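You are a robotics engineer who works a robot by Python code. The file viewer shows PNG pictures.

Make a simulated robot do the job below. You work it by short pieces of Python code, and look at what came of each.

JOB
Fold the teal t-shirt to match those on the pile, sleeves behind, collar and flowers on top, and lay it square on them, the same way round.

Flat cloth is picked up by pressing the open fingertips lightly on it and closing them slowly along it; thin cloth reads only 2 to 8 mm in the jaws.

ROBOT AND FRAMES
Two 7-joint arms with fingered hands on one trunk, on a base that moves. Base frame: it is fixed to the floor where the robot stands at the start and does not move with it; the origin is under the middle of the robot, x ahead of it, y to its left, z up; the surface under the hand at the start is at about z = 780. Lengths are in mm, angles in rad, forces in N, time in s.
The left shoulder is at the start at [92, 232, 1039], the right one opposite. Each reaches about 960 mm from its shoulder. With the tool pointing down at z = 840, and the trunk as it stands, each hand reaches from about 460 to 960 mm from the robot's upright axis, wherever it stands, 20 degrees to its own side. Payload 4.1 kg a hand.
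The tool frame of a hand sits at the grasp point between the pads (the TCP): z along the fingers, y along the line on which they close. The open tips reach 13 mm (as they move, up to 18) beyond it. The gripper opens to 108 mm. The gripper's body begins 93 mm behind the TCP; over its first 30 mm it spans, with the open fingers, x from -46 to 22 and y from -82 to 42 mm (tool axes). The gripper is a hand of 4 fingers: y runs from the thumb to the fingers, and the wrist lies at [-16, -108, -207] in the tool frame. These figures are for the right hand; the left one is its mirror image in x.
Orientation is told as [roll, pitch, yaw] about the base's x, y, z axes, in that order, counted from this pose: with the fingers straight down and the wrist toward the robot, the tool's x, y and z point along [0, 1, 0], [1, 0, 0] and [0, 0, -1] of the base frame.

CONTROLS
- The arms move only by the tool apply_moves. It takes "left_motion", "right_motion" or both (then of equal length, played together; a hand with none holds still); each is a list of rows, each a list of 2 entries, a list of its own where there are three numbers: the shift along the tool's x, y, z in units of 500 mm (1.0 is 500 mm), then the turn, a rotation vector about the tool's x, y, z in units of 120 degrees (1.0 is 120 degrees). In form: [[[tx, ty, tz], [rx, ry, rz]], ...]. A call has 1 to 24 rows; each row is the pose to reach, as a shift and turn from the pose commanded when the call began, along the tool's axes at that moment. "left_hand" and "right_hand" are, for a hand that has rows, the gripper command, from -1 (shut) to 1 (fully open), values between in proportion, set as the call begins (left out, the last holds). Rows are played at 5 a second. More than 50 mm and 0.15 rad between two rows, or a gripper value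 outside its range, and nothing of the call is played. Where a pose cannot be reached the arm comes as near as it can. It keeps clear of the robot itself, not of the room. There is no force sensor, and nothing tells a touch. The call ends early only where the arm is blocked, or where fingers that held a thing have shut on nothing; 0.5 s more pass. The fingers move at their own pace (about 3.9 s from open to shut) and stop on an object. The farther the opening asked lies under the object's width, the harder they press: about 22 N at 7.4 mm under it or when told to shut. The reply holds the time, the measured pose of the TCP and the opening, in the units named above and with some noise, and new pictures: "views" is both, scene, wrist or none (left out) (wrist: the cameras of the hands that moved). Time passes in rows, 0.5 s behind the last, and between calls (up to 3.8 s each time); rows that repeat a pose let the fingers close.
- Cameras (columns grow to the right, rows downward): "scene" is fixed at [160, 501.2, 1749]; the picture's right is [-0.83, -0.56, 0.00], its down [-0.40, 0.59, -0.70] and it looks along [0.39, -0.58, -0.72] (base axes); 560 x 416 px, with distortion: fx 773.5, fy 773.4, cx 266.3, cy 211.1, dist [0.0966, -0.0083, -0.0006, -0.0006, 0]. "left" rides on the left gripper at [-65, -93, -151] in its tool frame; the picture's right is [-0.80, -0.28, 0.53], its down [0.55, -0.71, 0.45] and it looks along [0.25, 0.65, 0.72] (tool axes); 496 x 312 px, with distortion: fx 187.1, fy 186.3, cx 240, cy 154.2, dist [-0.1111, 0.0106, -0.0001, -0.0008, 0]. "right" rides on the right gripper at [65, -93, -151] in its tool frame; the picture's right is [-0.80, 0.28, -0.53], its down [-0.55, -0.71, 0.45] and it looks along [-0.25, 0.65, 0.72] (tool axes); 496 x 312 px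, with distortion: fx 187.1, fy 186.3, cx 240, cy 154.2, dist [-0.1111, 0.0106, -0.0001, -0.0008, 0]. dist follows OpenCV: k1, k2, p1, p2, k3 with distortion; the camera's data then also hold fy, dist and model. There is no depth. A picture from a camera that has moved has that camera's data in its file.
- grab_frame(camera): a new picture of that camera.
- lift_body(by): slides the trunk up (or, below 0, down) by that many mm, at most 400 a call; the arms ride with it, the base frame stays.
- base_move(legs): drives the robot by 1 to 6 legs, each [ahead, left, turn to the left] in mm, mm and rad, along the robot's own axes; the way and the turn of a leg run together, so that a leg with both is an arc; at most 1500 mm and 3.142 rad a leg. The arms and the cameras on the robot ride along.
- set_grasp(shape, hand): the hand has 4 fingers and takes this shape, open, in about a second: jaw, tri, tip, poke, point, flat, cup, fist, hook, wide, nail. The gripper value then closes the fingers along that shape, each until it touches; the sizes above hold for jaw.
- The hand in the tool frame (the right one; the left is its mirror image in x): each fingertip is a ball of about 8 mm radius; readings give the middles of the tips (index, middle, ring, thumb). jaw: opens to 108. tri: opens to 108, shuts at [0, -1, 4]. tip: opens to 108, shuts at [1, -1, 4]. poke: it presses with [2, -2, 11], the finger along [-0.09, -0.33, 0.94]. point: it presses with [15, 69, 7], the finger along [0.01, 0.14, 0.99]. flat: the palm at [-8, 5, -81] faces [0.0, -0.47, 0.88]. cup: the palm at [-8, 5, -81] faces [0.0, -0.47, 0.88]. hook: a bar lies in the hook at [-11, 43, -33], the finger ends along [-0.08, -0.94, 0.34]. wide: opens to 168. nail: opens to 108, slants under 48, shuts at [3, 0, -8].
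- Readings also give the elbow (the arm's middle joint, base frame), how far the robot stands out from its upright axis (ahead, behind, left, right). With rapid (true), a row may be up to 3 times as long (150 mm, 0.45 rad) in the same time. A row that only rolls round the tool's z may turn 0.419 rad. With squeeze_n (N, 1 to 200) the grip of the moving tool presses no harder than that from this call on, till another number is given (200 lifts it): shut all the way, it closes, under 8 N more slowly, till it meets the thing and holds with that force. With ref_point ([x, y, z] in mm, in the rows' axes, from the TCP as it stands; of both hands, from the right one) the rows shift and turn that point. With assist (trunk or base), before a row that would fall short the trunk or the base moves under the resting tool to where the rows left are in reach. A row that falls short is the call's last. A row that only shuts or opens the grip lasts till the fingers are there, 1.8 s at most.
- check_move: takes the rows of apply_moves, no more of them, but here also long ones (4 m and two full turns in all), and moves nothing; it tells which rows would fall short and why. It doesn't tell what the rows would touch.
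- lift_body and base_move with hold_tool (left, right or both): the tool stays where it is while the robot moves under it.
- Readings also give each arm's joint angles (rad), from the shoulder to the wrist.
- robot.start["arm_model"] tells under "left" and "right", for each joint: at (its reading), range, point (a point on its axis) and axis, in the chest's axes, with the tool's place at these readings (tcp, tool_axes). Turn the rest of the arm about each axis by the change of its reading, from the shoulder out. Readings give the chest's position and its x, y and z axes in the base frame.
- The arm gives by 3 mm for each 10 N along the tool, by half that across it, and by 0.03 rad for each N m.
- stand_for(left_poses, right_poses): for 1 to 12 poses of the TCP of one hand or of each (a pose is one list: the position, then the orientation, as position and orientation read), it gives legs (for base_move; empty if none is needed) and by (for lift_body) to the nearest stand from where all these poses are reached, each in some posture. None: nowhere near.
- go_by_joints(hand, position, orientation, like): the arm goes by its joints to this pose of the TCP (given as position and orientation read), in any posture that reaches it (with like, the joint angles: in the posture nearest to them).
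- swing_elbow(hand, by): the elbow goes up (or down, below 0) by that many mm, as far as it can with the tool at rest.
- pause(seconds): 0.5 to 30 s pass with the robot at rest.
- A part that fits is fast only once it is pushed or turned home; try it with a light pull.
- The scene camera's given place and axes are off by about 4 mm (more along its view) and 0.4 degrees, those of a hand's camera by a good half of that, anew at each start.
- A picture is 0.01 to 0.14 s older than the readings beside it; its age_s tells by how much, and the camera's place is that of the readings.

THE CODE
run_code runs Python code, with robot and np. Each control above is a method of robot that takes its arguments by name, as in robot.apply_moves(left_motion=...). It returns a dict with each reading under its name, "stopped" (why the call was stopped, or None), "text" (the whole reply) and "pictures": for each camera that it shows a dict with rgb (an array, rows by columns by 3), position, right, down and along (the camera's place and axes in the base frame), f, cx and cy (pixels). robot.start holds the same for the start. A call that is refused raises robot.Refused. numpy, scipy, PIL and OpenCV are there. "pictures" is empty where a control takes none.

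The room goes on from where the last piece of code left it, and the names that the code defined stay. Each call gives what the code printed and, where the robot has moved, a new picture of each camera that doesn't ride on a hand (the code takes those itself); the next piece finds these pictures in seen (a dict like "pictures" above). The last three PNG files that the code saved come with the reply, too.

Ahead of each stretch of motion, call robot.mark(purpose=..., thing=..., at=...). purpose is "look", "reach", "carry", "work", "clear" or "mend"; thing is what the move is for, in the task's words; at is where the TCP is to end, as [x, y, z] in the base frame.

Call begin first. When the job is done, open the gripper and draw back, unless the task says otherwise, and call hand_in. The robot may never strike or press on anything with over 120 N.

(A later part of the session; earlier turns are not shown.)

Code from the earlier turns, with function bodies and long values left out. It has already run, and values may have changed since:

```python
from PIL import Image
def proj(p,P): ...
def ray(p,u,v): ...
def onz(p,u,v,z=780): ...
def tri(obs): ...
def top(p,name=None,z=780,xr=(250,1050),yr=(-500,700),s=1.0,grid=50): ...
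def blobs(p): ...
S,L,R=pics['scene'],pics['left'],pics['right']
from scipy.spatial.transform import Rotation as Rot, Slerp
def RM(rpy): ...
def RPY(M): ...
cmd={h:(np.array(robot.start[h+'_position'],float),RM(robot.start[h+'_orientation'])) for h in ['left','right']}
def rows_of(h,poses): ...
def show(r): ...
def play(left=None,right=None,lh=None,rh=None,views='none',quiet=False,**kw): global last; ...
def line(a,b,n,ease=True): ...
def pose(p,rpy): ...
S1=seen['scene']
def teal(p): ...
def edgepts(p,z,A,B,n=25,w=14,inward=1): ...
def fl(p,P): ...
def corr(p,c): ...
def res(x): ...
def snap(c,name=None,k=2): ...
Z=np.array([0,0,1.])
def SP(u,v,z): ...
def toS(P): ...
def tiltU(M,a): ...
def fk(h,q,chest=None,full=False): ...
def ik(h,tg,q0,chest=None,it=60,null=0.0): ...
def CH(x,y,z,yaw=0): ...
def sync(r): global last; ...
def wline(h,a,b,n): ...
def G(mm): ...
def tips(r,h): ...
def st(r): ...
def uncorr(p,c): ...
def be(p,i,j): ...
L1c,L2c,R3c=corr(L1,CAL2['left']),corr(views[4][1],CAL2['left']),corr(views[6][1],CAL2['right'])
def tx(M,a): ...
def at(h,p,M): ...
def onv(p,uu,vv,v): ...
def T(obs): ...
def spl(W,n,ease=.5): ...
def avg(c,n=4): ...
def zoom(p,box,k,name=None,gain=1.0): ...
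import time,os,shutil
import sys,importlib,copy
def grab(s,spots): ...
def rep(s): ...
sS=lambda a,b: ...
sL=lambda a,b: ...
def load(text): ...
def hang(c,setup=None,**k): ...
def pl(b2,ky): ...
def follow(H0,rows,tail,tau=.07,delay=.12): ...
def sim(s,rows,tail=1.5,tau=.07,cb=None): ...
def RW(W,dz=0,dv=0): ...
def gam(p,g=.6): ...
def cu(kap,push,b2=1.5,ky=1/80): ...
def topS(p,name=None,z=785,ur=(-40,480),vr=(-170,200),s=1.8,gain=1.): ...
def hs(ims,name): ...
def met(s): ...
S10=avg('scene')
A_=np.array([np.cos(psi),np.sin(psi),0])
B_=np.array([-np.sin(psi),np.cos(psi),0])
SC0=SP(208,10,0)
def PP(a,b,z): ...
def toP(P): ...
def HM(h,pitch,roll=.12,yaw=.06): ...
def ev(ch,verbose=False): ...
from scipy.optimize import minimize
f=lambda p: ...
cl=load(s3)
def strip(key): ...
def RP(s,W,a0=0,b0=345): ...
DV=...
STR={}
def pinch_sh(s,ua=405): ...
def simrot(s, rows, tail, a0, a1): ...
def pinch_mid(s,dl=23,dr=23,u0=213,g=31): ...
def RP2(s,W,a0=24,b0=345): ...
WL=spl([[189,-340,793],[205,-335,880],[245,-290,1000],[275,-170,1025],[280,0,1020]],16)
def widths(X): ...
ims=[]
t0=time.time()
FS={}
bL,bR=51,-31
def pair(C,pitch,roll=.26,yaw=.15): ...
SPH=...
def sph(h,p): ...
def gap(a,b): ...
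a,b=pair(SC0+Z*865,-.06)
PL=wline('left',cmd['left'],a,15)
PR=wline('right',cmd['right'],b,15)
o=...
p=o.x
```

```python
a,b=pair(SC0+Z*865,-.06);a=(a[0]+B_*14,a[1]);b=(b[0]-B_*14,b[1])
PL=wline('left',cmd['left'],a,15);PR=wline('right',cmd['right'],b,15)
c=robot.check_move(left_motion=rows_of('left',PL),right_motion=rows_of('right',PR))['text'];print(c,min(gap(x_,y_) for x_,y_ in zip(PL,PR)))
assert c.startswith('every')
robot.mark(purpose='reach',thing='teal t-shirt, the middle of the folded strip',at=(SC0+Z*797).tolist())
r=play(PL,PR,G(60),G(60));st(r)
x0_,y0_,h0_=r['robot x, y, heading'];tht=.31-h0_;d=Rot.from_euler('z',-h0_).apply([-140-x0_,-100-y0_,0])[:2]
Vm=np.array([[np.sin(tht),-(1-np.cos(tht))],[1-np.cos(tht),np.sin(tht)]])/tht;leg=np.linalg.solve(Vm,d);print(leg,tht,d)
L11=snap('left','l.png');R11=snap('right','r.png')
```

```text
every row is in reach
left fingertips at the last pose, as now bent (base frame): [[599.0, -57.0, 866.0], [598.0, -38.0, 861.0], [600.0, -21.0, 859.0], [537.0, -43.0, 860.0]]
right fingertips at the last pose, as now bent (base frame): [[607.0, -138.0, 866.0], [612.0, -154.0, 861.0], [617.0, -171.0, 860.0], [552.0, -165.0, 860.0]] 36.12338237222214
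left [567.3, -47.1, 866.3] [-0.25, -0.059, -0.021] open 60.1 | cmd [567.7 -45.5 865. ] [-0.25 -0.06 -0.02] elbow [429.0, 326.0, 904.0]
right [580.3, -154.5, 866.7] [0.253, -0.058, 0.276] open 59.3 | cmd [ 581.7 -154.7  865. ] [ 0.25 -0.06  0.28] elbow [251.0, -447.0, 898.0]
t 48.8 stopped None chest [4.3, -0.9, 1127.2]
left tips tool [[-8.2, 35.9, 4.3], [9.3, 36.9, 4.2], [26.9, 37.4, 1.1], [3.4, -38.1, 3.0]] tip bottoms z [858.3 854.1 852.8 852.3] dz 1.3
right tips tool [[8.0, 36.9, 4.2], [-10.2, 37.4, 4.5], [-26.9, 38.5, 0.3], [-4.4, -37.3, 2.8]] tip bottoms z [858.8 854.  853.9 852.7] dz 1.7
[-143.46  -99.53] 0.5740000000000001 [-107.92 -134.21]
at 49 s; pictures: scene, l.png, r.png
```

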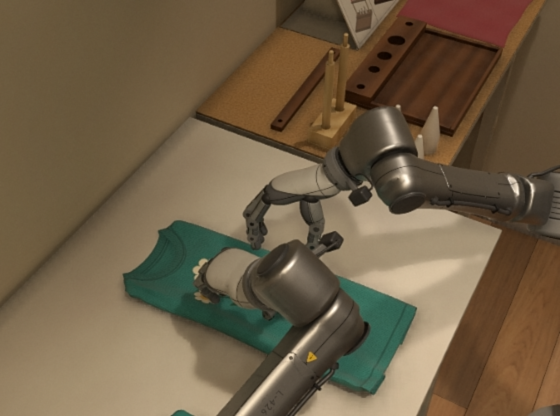

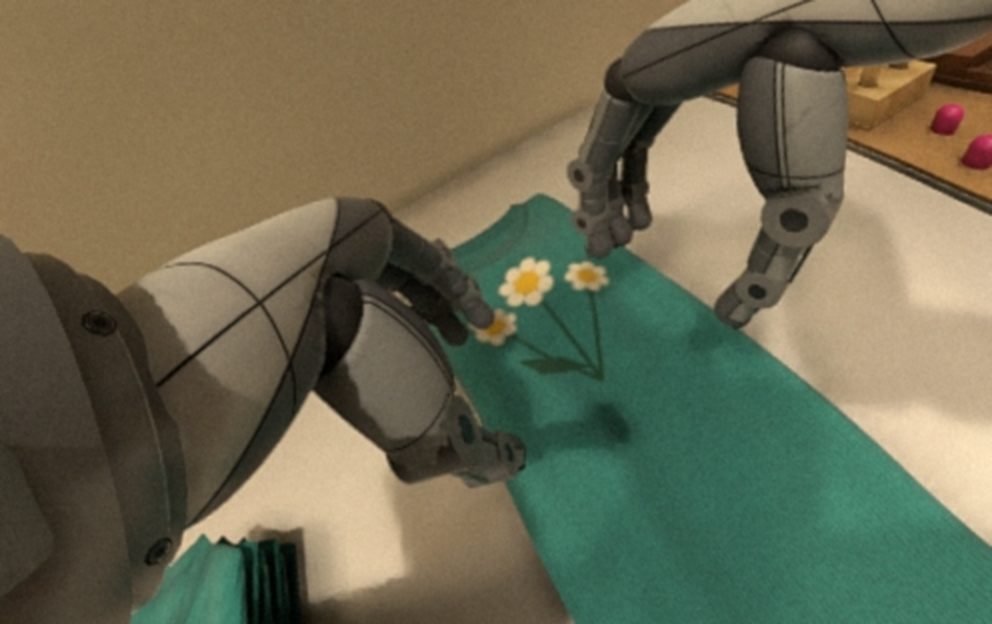

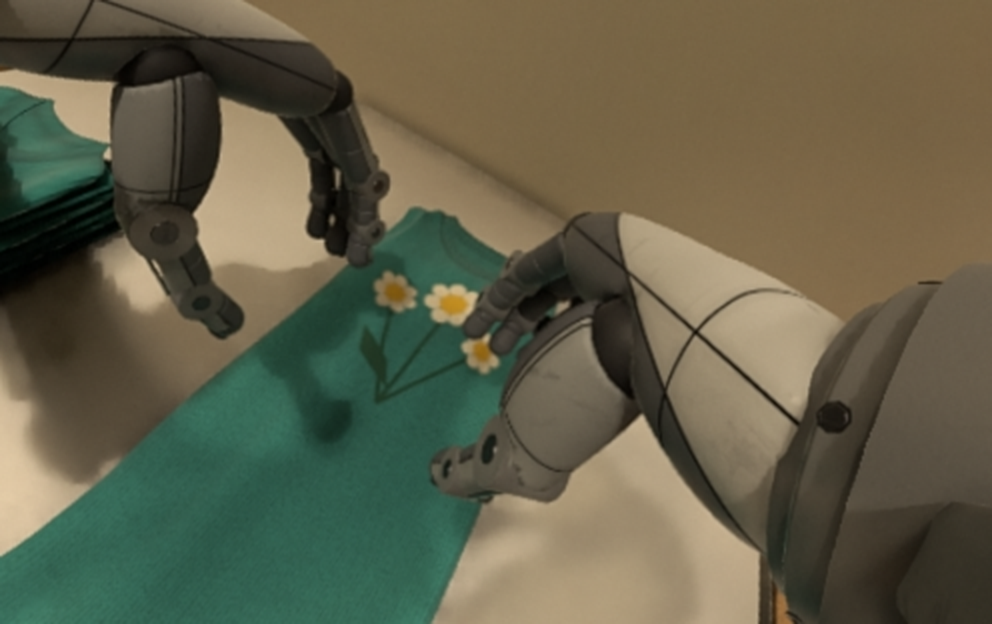

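```python
r=robot.swing_elbow(hand='left',by=130);print(r['stopped'],r['left_elbow'],r['left_joint angles'])
r=robot.swing_elbow(hand='right',by=110);print(r['stopped'],r['right_elbow'],r['right_joint angles'])
r=robot.lift_body(by=65,hold_tool='both');print(r['stopped'],r['left_elbow'],r['right_elbow']);last=r;show(r)
```

```text
None [482.0, 361.0, 1030.0] [0.993, 0.918, -1.283, 2.384, 0.426, -1.574, 1.972]
None [270.0, -516.0, 1009.0] [1.007, 0.756, -1.101, 2.075, 0.791, -1.061, 1.066]
None [468.0, 362.0, 1057.0] [256.0, -508.0, 1036.0]
left [567.5, -47.3, 865.2] [-0.25, -0.058, -0.021] open 60.1 | cmd [567.7 -45.5 865. ] [-0.25 -0.06 -0.02] elbow [468.0, 362.0, 1057.0]
right [580.7, -154.6, 865.9] [0.253, -0.058, 0.276] open 59.3 | cmd [ 581.7 -154.7  865. ] [ 0.25 -0.06  0.28] elbow [256.0, -508.0, 1036.0]
t 52.6 stopped None chest [4.9, -1.0, 1190.3]
at 53 s; pictures: scene
```

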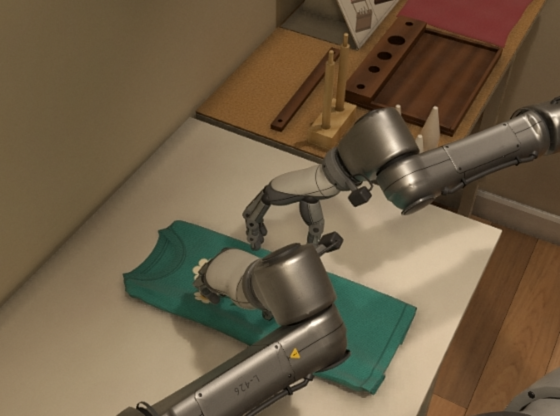

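```python
r=robot.base_move(legs=[[float(leg[0]),float(leg[1]),float(tht)]],hold_tool='both');last=r;show(r);print(r['robot x, y, heading'],r['left_joint angles'],r['right_joint angles'])
L11=avg('left');R11=avg('right')
zoom(L11,(0,0,496,312),2,'l.png');zoom(R11,(0,0,496,312),2,'r.png')
hs([topS(L11,z=792,gain=1.3,vr=(-130,400),s=1.3),topS(R11,z=792,gain=1.3,vr=(-130,400),s=1.3)],'a.png')
```

```text
left [568.1, -50.7, 865.3] [-0.25, -0.058, -0.019] open 60.1 | cmd [567.7 -45.5 865. ] [-0.25 -0.06 -0.02] elbow [220.0, 274.0, 1088.0]
right [581.1, -157.5, 866.2] [0.253, -0.058, 0.279] open 59.3 | cmd [ 581.7 -154.7  865. ] [ 0.25 -0.06  0.28] elbow [289.0, -538.0, 1072.0]
t 57.8 stopped None chest [-133.9, -102.4, 1191.7]
[-137.1, -100.4, 0.302] [1.244, 0.332, -1.405, 1.477, 0.639, -0.92, 1.426] [0.684, 1.096, -0.939, 1.953, 0.639, -0.913, 1.246]
at 58 s; pictures: scene, l.png, r.png, a.png
```

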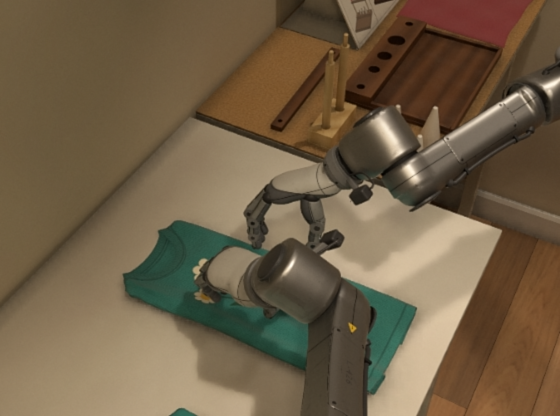

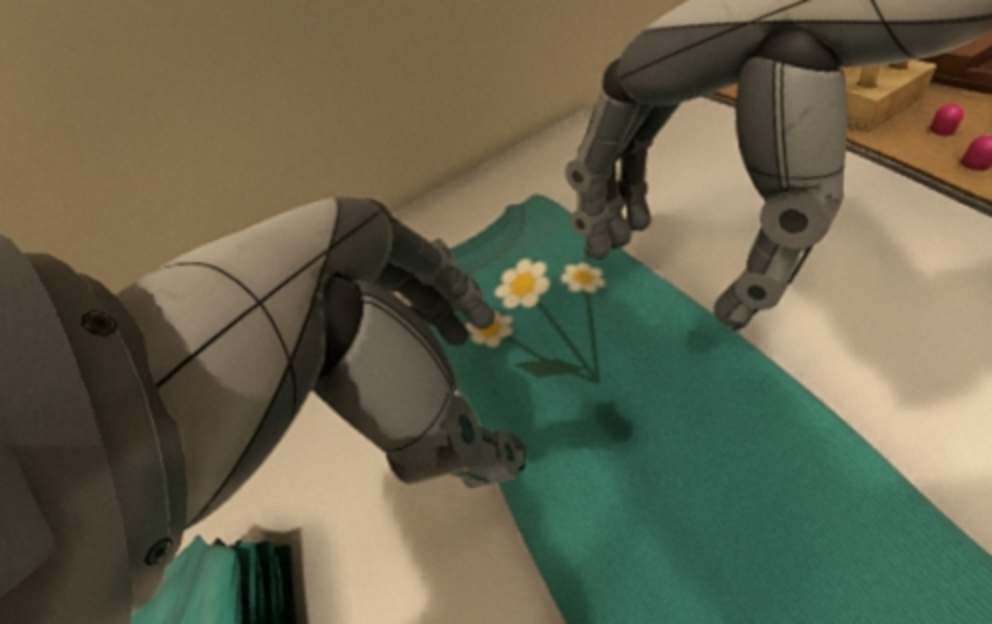

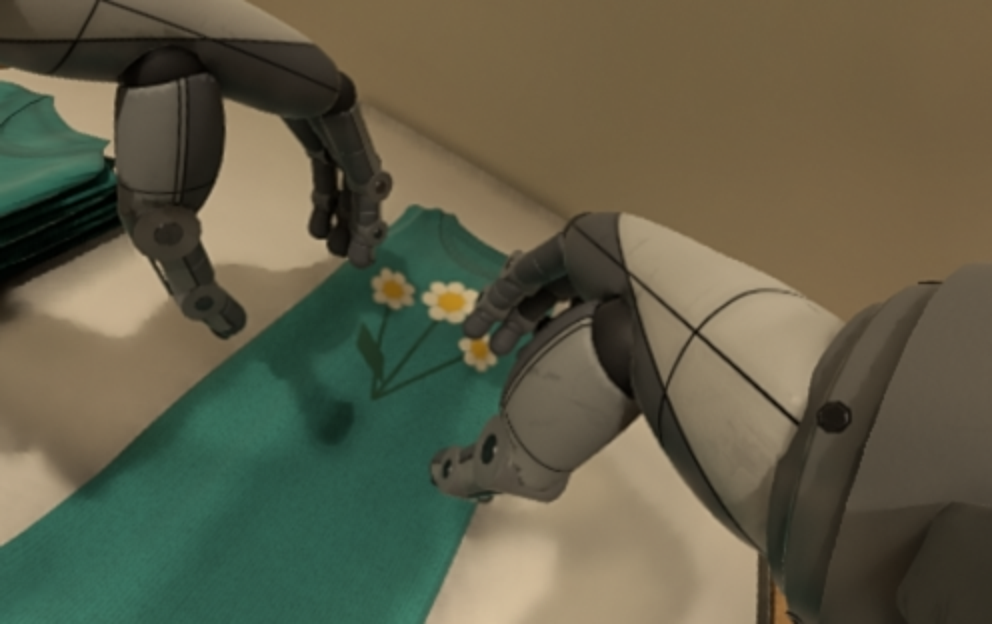

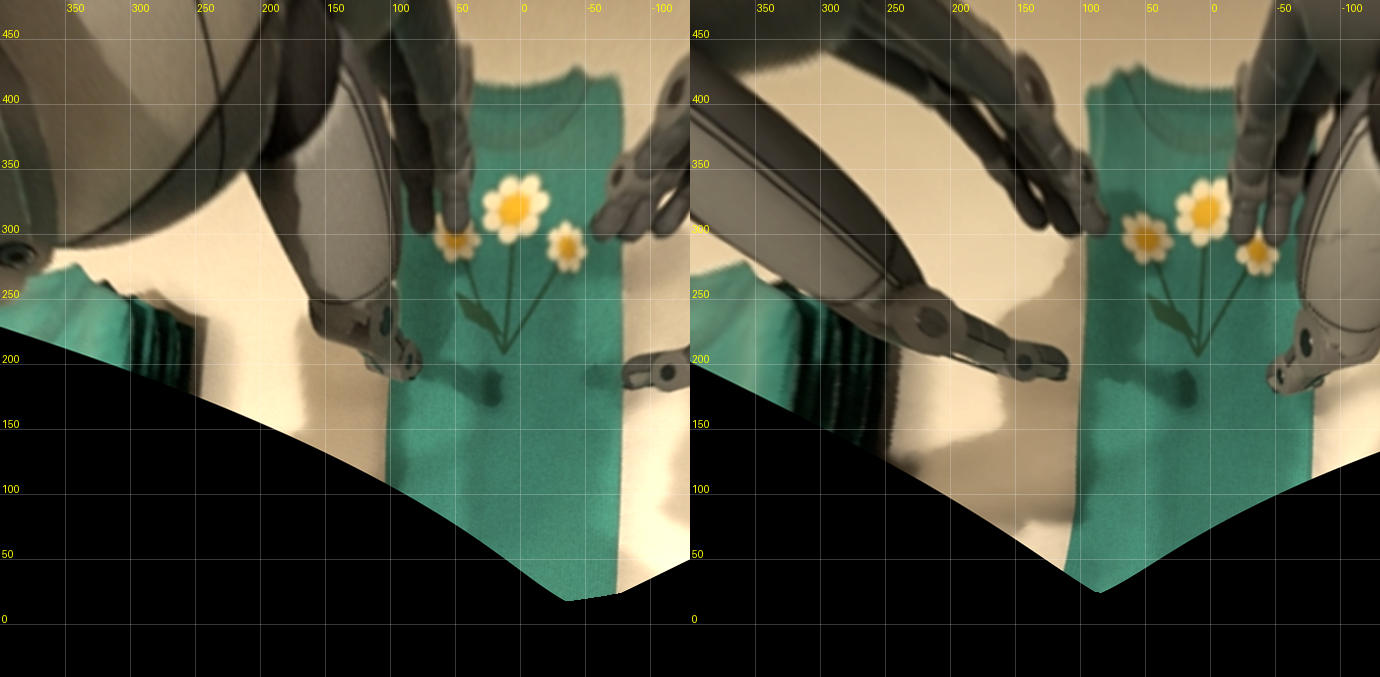

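```python
sync(last)
S11=avg('scene')
Image.fromarray(np.vstack([np.array(zoom(p,(150,396,220,416),14,gain=1.3)) for p in (S,S10,S11)])).save('a.png')
hs([top(p,z=832,xr=(440,640),yr=(90,350),s=1.8) for p in (L1c,L11,R11)],'b.png')
hs([zoom(gam(R11),(0,30,80,150),6),zoom(gam(L11),(50,252,170,312),12)],'c.png')
```

```text
at 58 s; pictures: a.png, b.png, c.png
```

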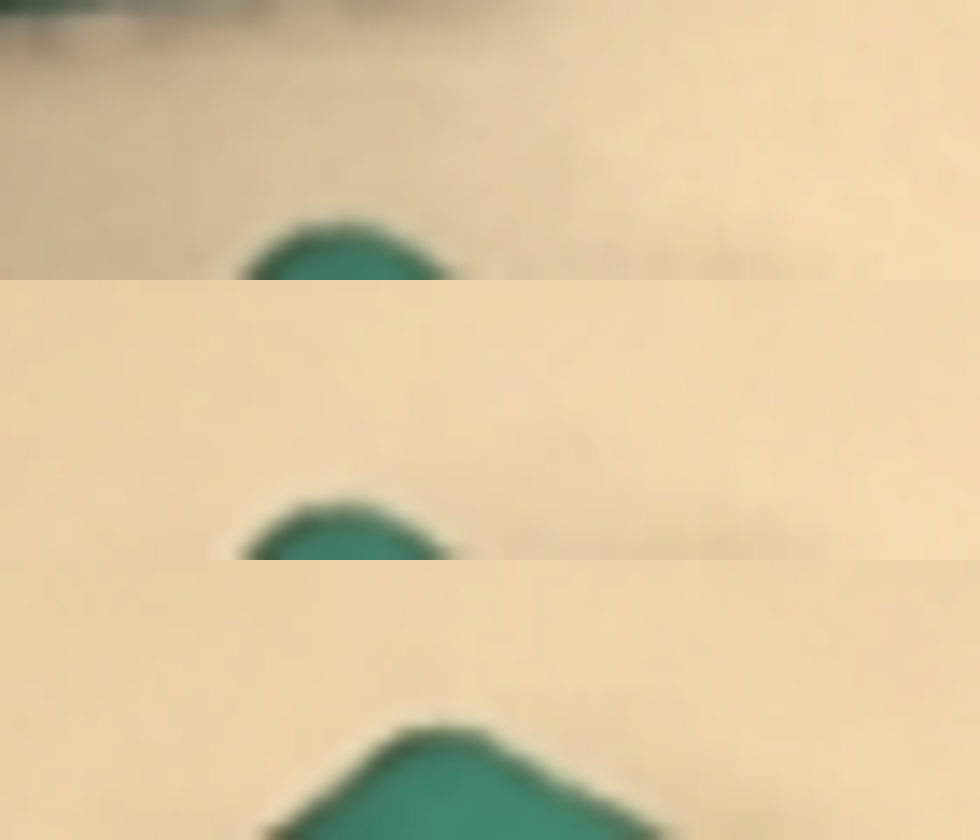

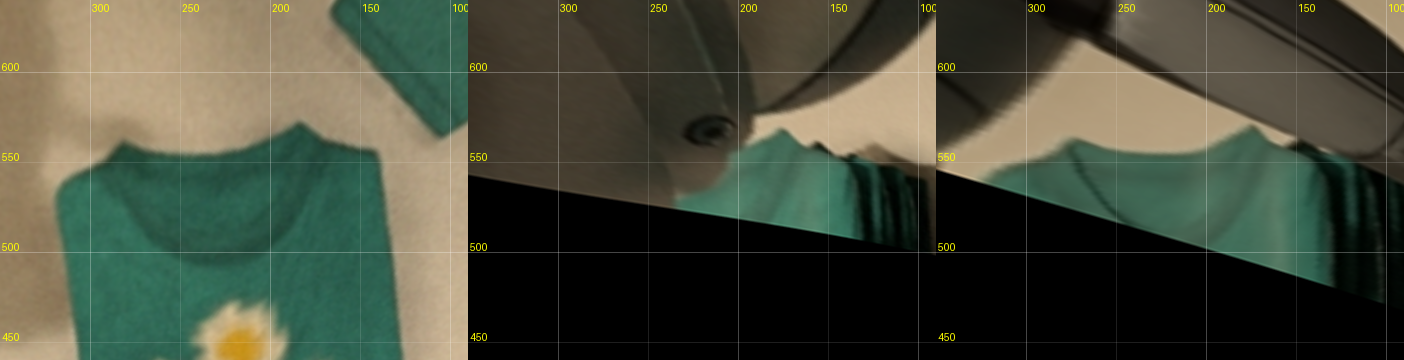

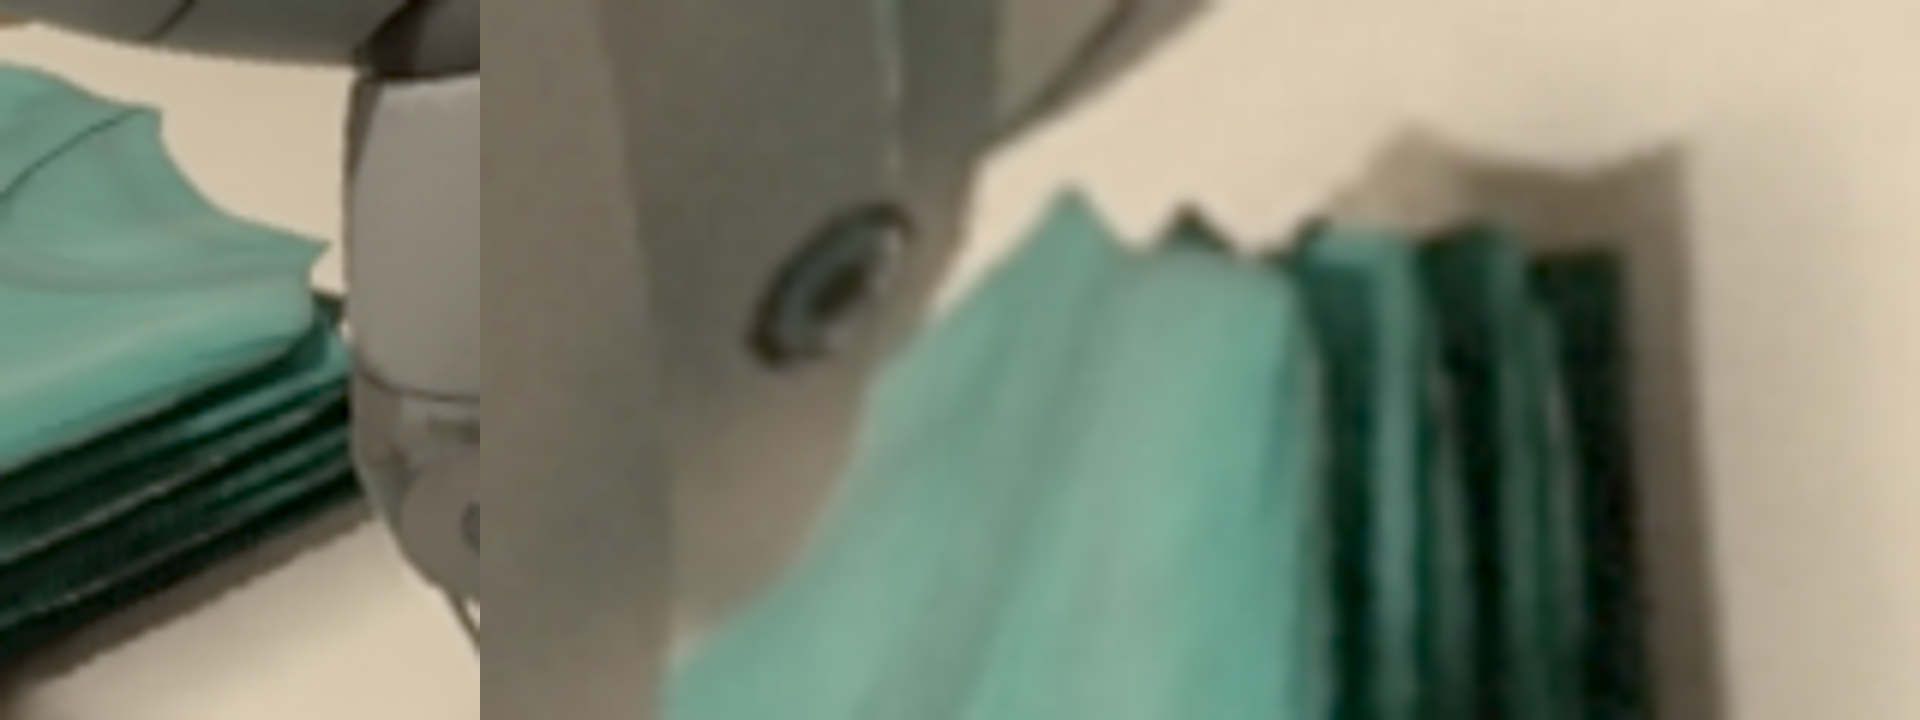

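```python
PC0=np.array([345,194.,0])
seq=[pair(SC0+Z*793,-.05),pair(SC0+Z*900+A_*30,-.1),pair(SC0+Z*1020+A_*80,-.1),pair(PP(280,0,1020),-.1),pair(PP(200,0,1010),-.1),pair(PP(100,0,930),-.18),pair(PP(15,0,860),-.28),pair(PP(0,0,930),-.25)]
c=robot.check_move(left_motion=rows_of('left',[s_[0] for s_ in seq]),right_motion=rows_of('right',[s_[1] for s_ in seq]))['text'];print(c)
assert c.startswith('every')
a,b=pair(SC0+Z*793.5,-.045);a0,b0=pair(SC0+Z*822,-.045)
PL=line(cmd['left'],a0,3,False)+line(a0,a,4,False);PR=line(cmd['right'],b0,3,False)+line(b0,b,4,False)
r=play(PL,PR);st(r)
L12=snap('left','l.png');R12=snap('right','r.png')
```

```text
every row is in reach
left fingertips at the last pose, as now bent (base frame): [[374.0, 237.0, 937.0], [375.0, 255.0, 933.0], [377.0, 272.0, 932.0], [302.0, 251.0, 916.0]]
right fingertips at the last pose, as now bent (base frame): [[381.0, 183.0, 936.0], [388.0, 167.0, 933.0], [393.0, 150.0, 933.0], [315.0, 152.0, 916.0]]
left [568.7, -59.5, 798.1] [-0.255, -0.045, -0.019] open 59.3 | cmd [569.5 -59.4 793.5] [-0.25 -0.04 -0.02] elbow [213.0, 249.0, 1050.0]
right [579.5, -140.7, 798.6] [0.25, -0.045, 0.281] open 58.9 | cmd [ 579.9 -140.8  793.5] [ 0.25 -0.04  0.28] elbow [285.0, -512.0, 1026.0]
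t 59.7 stopped None chest [-136.5, -102.0, 1192.6]
left tips tool [[-8.2, 35.9, 4.3], [9.3, 36.9, 4.2], [26.9, 37.4, 1.1], [4.1, -37.3, 2.7]] tip bottoms z [789.6 785.4 783.9 784.8] dz 4.6
right tips tool [[8.0, 36.9, 4.2], [-10.2, 37.4, 4.5], [-26.9, 38.5, 0.3], [-4.4, -37.3, 2.8]] tip bottoms z [790.2 785.4 785.4 785.1] dz 5.1
at 60 s; pictures: scene, l.png, r.png
```

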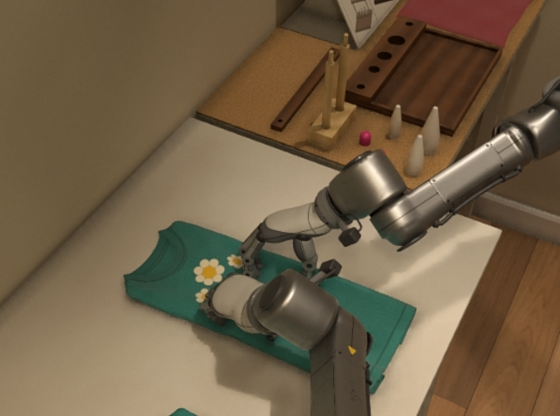

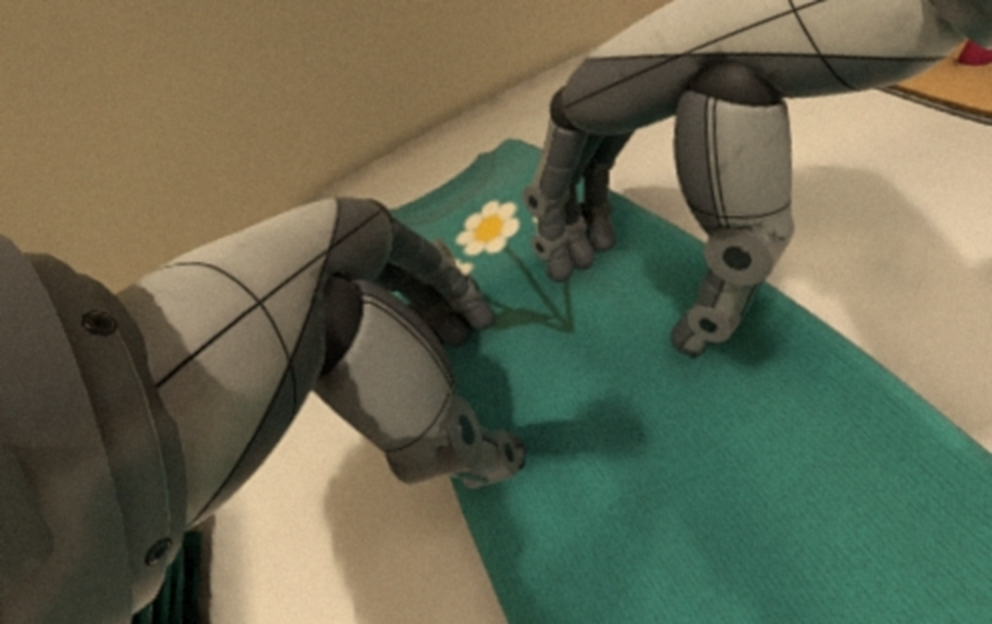

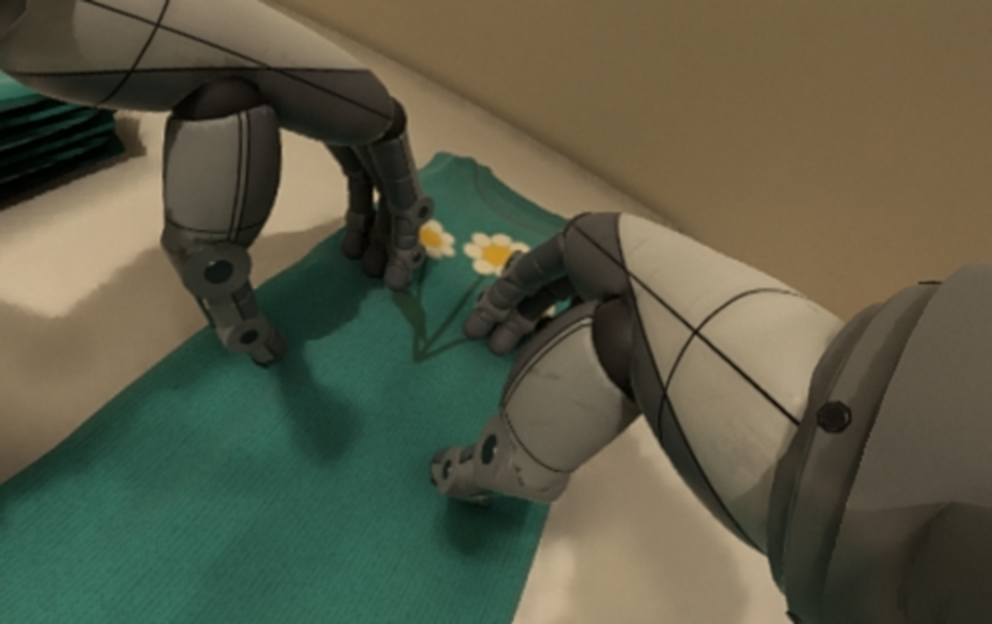

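```python
robot.mark(purpose='work',thing='teal t-shirt: pinch the half-fold line',at=(SC0+Z*795).tolist())
pit=[-.05,-.054,-.06,-.067,-.075,-.085,-.097,-.11,-.125,-.14,-.14,-.14,-.14]
PP_=[pair(SC0+Z*794.3,p_) for p_ in pit]
r=play([p_[0] for p_ in PP_],[p_[1] for p_ in PP_],-1,-1);st(r)
L12=snap('left','l.png');R12=snap('right','r.png');S12=snap('scene','s.png')
```

```text
left [568.9, -60.4, 799.0] [-0.239, -0.138, -0.03] open 0.0 | cmd [569.5 -59.4 794.3] [-0.24 -0.14 -0.02] elbow [204.0, 254.0, 1034.0]
right [579.8, -140.1, 799.2] [0.237, -0.136, 0.283] open 0.0 | cmd [ 579.9 -140.8  794.3] [ 0.24 -0.14  0.28] elbow [271.0, -516.0, 1010.0]
t 63.0 stopped None chest [-136.6, -102.1, 1192.3]
left tips tool [[-7.7, 1.0, 4.0], [8.5, 4.0, 3.6], [28.3, 0.3, 0.2], [-1.3, -17.8, 2.8]] tip bottoms z [789.1 786.1 784.2 786.2] dz 4.7
right tips tool [[8.1, 2.5, 3.5], [-8.5, 2.6, 4.5], [-27.7, 1.9, 0.5], [0.6, -17.3, 3.3]] tip bottoms z [790.1 785.2 784.5 785.8] dz 4.9
at 64 s; pictures: scene, l.png, r.png, s.png
```

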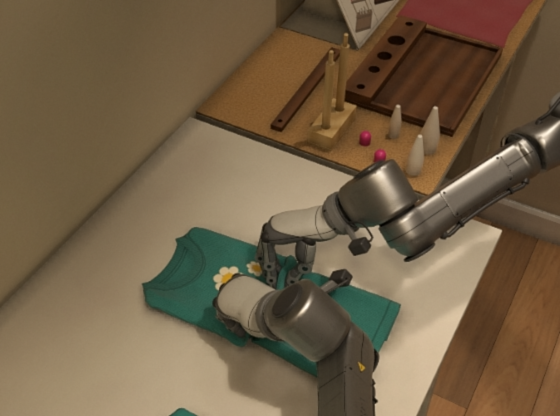

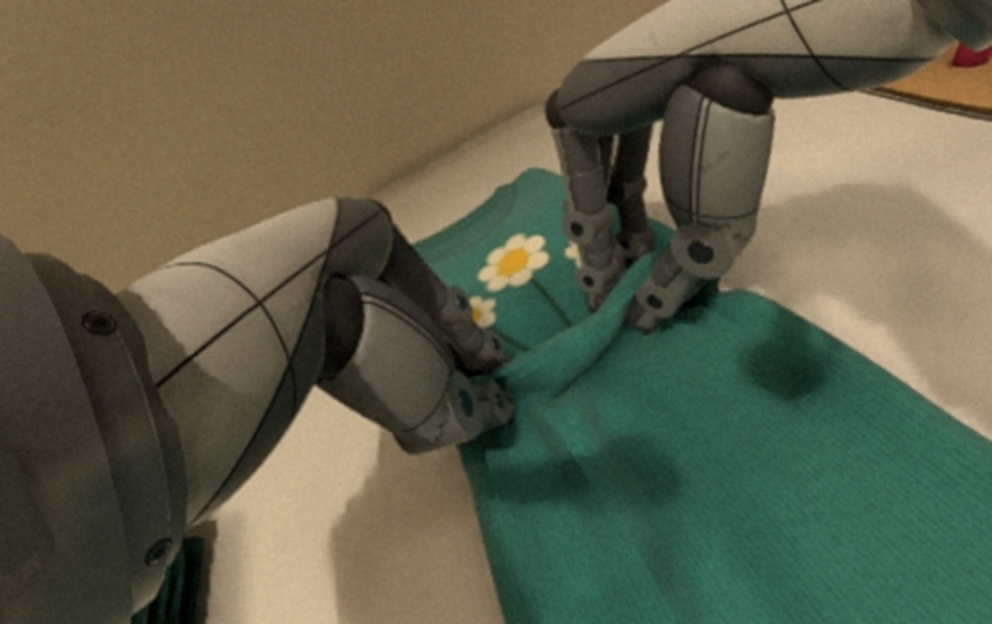

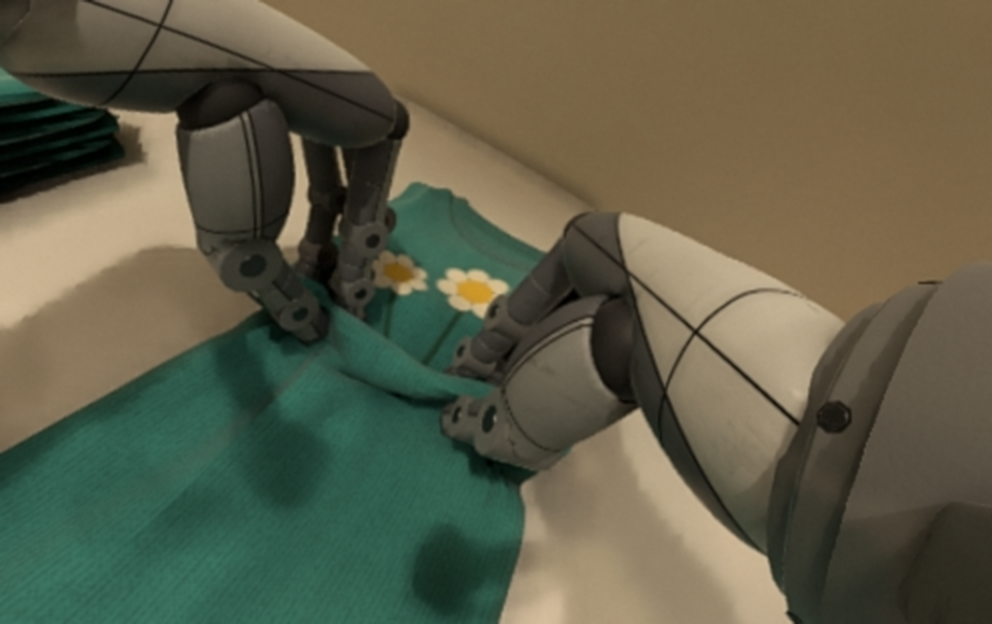

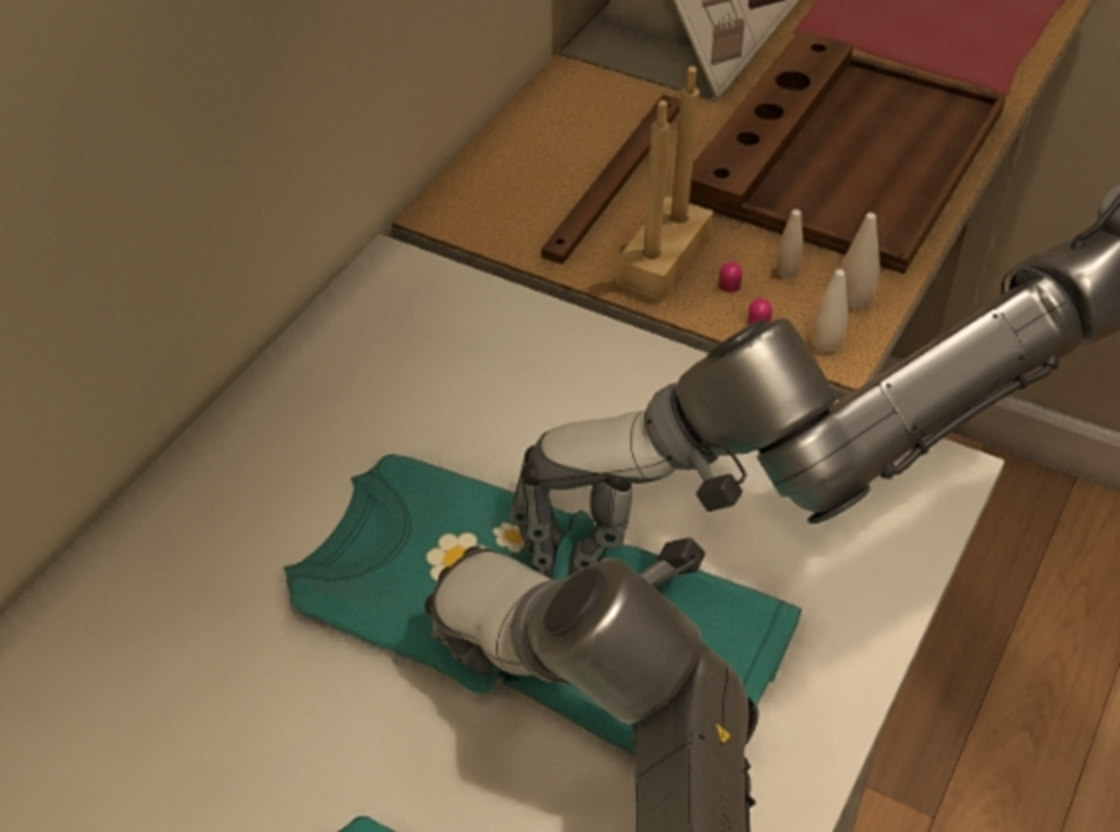

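```python
robot.mark(purpose='carry',thing='teal t-shirt, folding in half as it lifts',at=PP(280,0,1020).tolist())
a,b=pair(SC0+Z*870+A_*20,-.12)
r=play(line(cmd['left'],a,6),line(cmd['right'],b,6));st(r)
L13=avg('left',2);R13=avg('right',2);S13=avg('scene',2)
zoom(gam(L13,.8),(100,30,496,312),3,'l.png',1.1);zoom(gam(R13,.7),(0,30,400,312),3,'r.png',1.1);zoom(gam(S13,.8),(130,200,420,416),4,'s.png',1.1)
```

```text
left [588.4, -54.6, 870.1] [-0.237, -0.12, -0.026] open 0.0 | cmd [589.3 -56.9 870. ] [-0.24 -0.12 -0.02] elbow [223.0, 263.0, 1085.0]
right [598.8, -136.8, 870.1] [0.243, -0.115, 0.279] open 0.0 | cmd [ 599.7 -138.2  870. ] [ 0.24 -0.12  0.28] elbow [298.0, -520.0, 1059.0]
t 66.1 stopped None chest [-133.8, -101.9, 1191.8]
left tips tool [[-7.7, 1.0, 3.7], [10.3, 2.4, 5.0], [27.5, -2.2, -0.6], [-0.8, -16.1, 4.3]] tip bottoms z [860.4 855.2 856.  856.2] dz 0.1
right tips tool [[8.1, 2.5, 3.5], [-9.6, 3.0, 5.5], [-26.9, 0.9, 1.3], [0.5, -16.4, 3.5]] tip bottoms z [860.9 854.8 854.5 857. ] dz 0.1
at 66 s; pictures: scene, l.png, r.png, s.png
```

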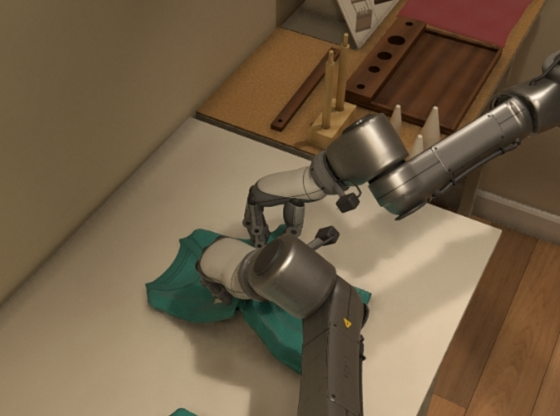

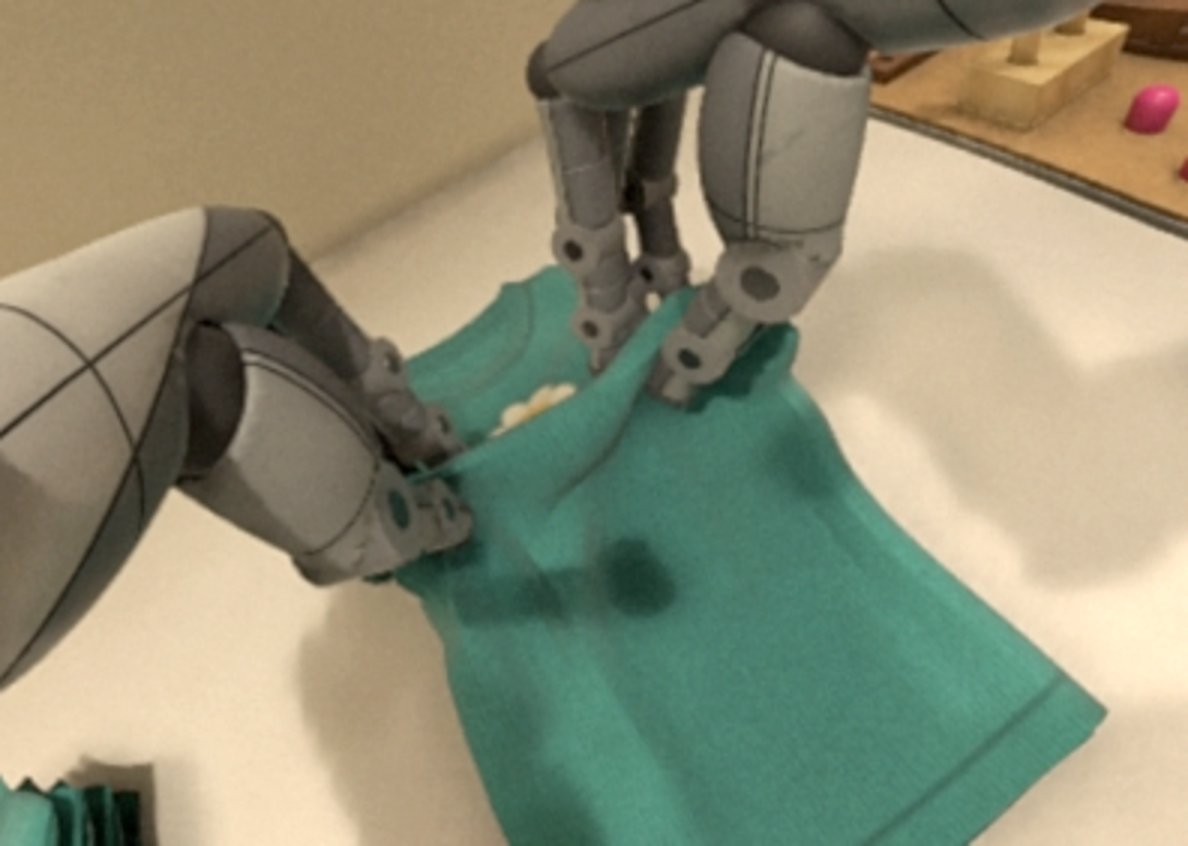

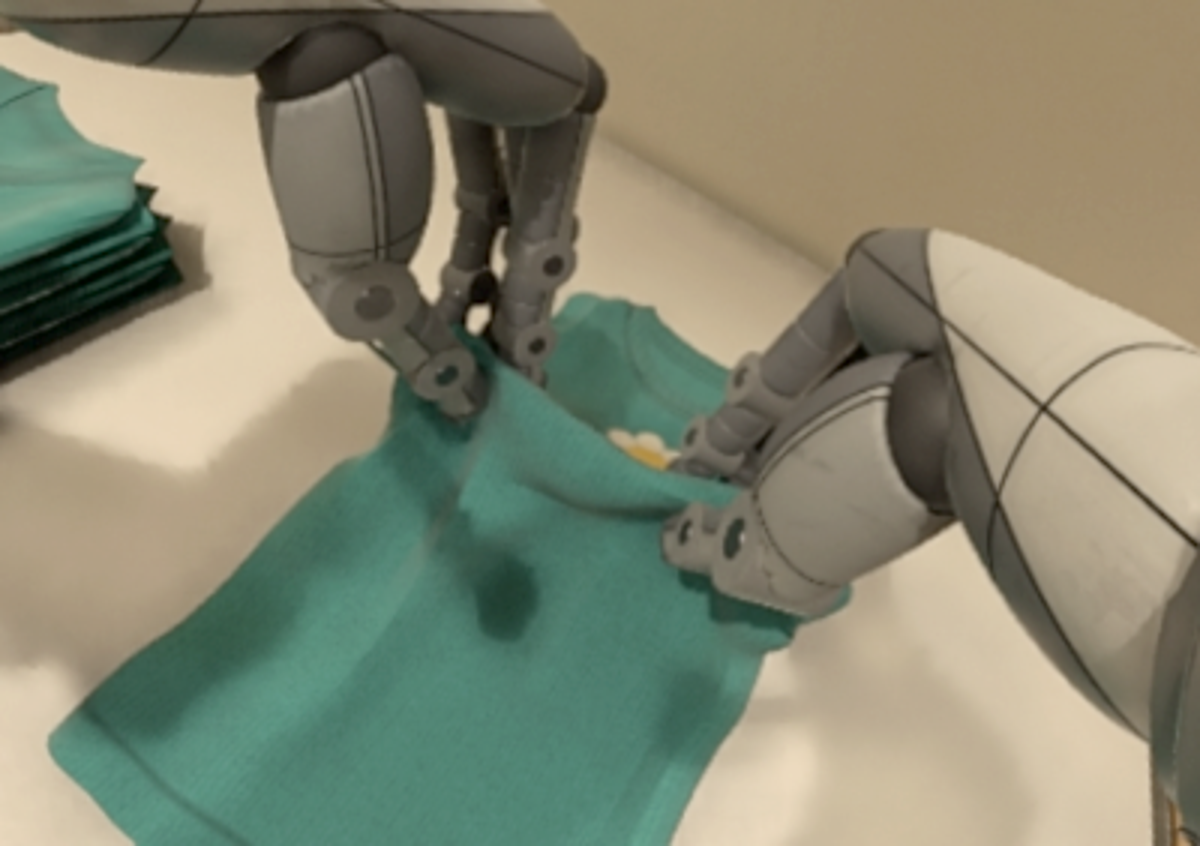

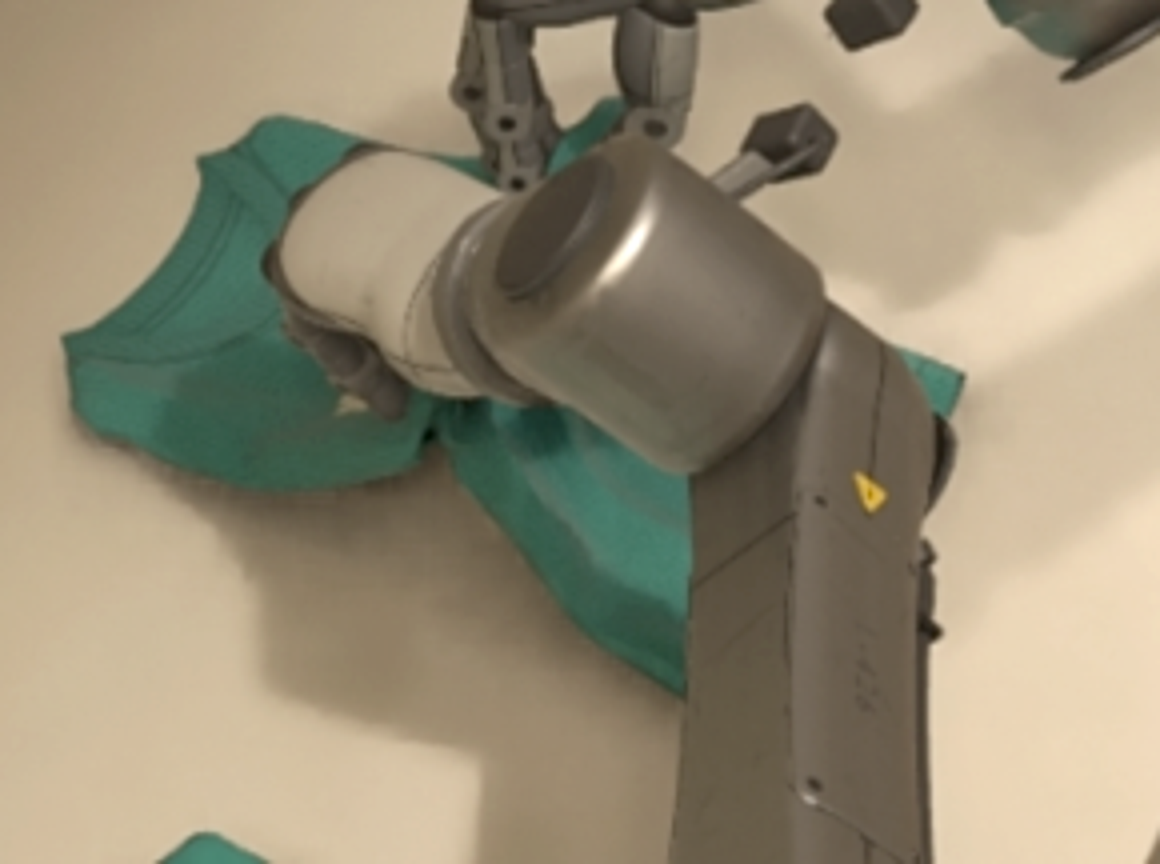

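```python
a0,b0=toP(SC0+A_*20)
W=spl([[a0,b0,870],[243,b0+3,945],[278,-285,1012],[288,-150,1024],[288,0,1018]],20,.8)
PP_=[pair(PP(*w),-.12) for w in W]
PL=[p_[0] for p_ in PP_];PR=[p_[1] for p_ in PP_]
c=robot.check_move(left_motion=rows_of('left',PL),right_motion=rows_of('right',PR))['text'];print(c)
assert c.startswith('every')
r=play(PL,PR);st(r)
```

```text
every row is in reach
left fingertips at the last pose, as now bent (base frame): [[624.0, 275.0, 1016.0], [627.0, 292.0, 1011.0], [622.0, 310.0, 1012.0], [608.0, 283.0, 1012.0]]
right fingertips at the last pose, as now bent (base frame): [[634.0, 211.0, 1016.0], [640.0, 195.0, 1010.0], [643.0, 177.0, 1010.0], [619.0, 198.0, 1012.0]]
left [622.5, 284.0, 1017.3] [-0.239, -0.12, -0.026] open 0.0 | cmd [ 624.2  281.2 1018. ] [-0.24 -0.12 -0.02] elbow [150.0, 419.0, 1197.0]
right [634.0, 201.1, 1017.5] [0.241, -0.115, 0.279] open 0.0 | cmd [ 634.6  199.8 1018. ] [ 0.24 -0.12  0.28] elbow [384.0, -206.9, 1138.0]
t 71.4 stopped None chest [-133.5, -99.0, 1190.5]
left tips tool [[-7.7, 1.0, 3.7], [10.3, 2.4, 5.0], [27.5, -2.2, -0.6], [-0.8, -16.1, 4.3]] tip bottoms z [1007.7 1002.3 1003.2 1003.4] dz -0.7
right tips tool [[8.1, 2.5, 3.5], [-9.6, 3.0, 5.5], [-26.9, 0.9, 1.3], [0.5, -16.4, 3.5]] tip bottoms z [1008.3 1002.3 1002.  1004.4] dz -0.5
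at 72 s; pictures: scene
```

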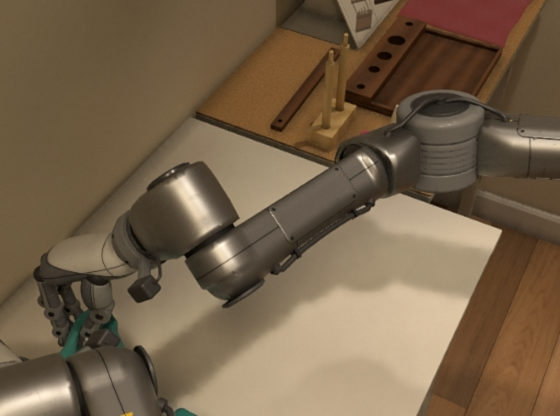

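```python
L14=avg('left',2);R14=avg('right',2);S14=avg('scene',2)
zoom(gam(L14,.8),(0,0,496,312),2,'l.png',1.1);zoom(gam(R14,.7),(0,0,496,312),2,'r.png',1.1)
hs([top(p,z=834,xr=(320,720),yr=(60,380),s=1.8) for p in (L14,R14)],'a.png')
```

```text
at 72 s; pictures: l.png, r.png, a.png
```

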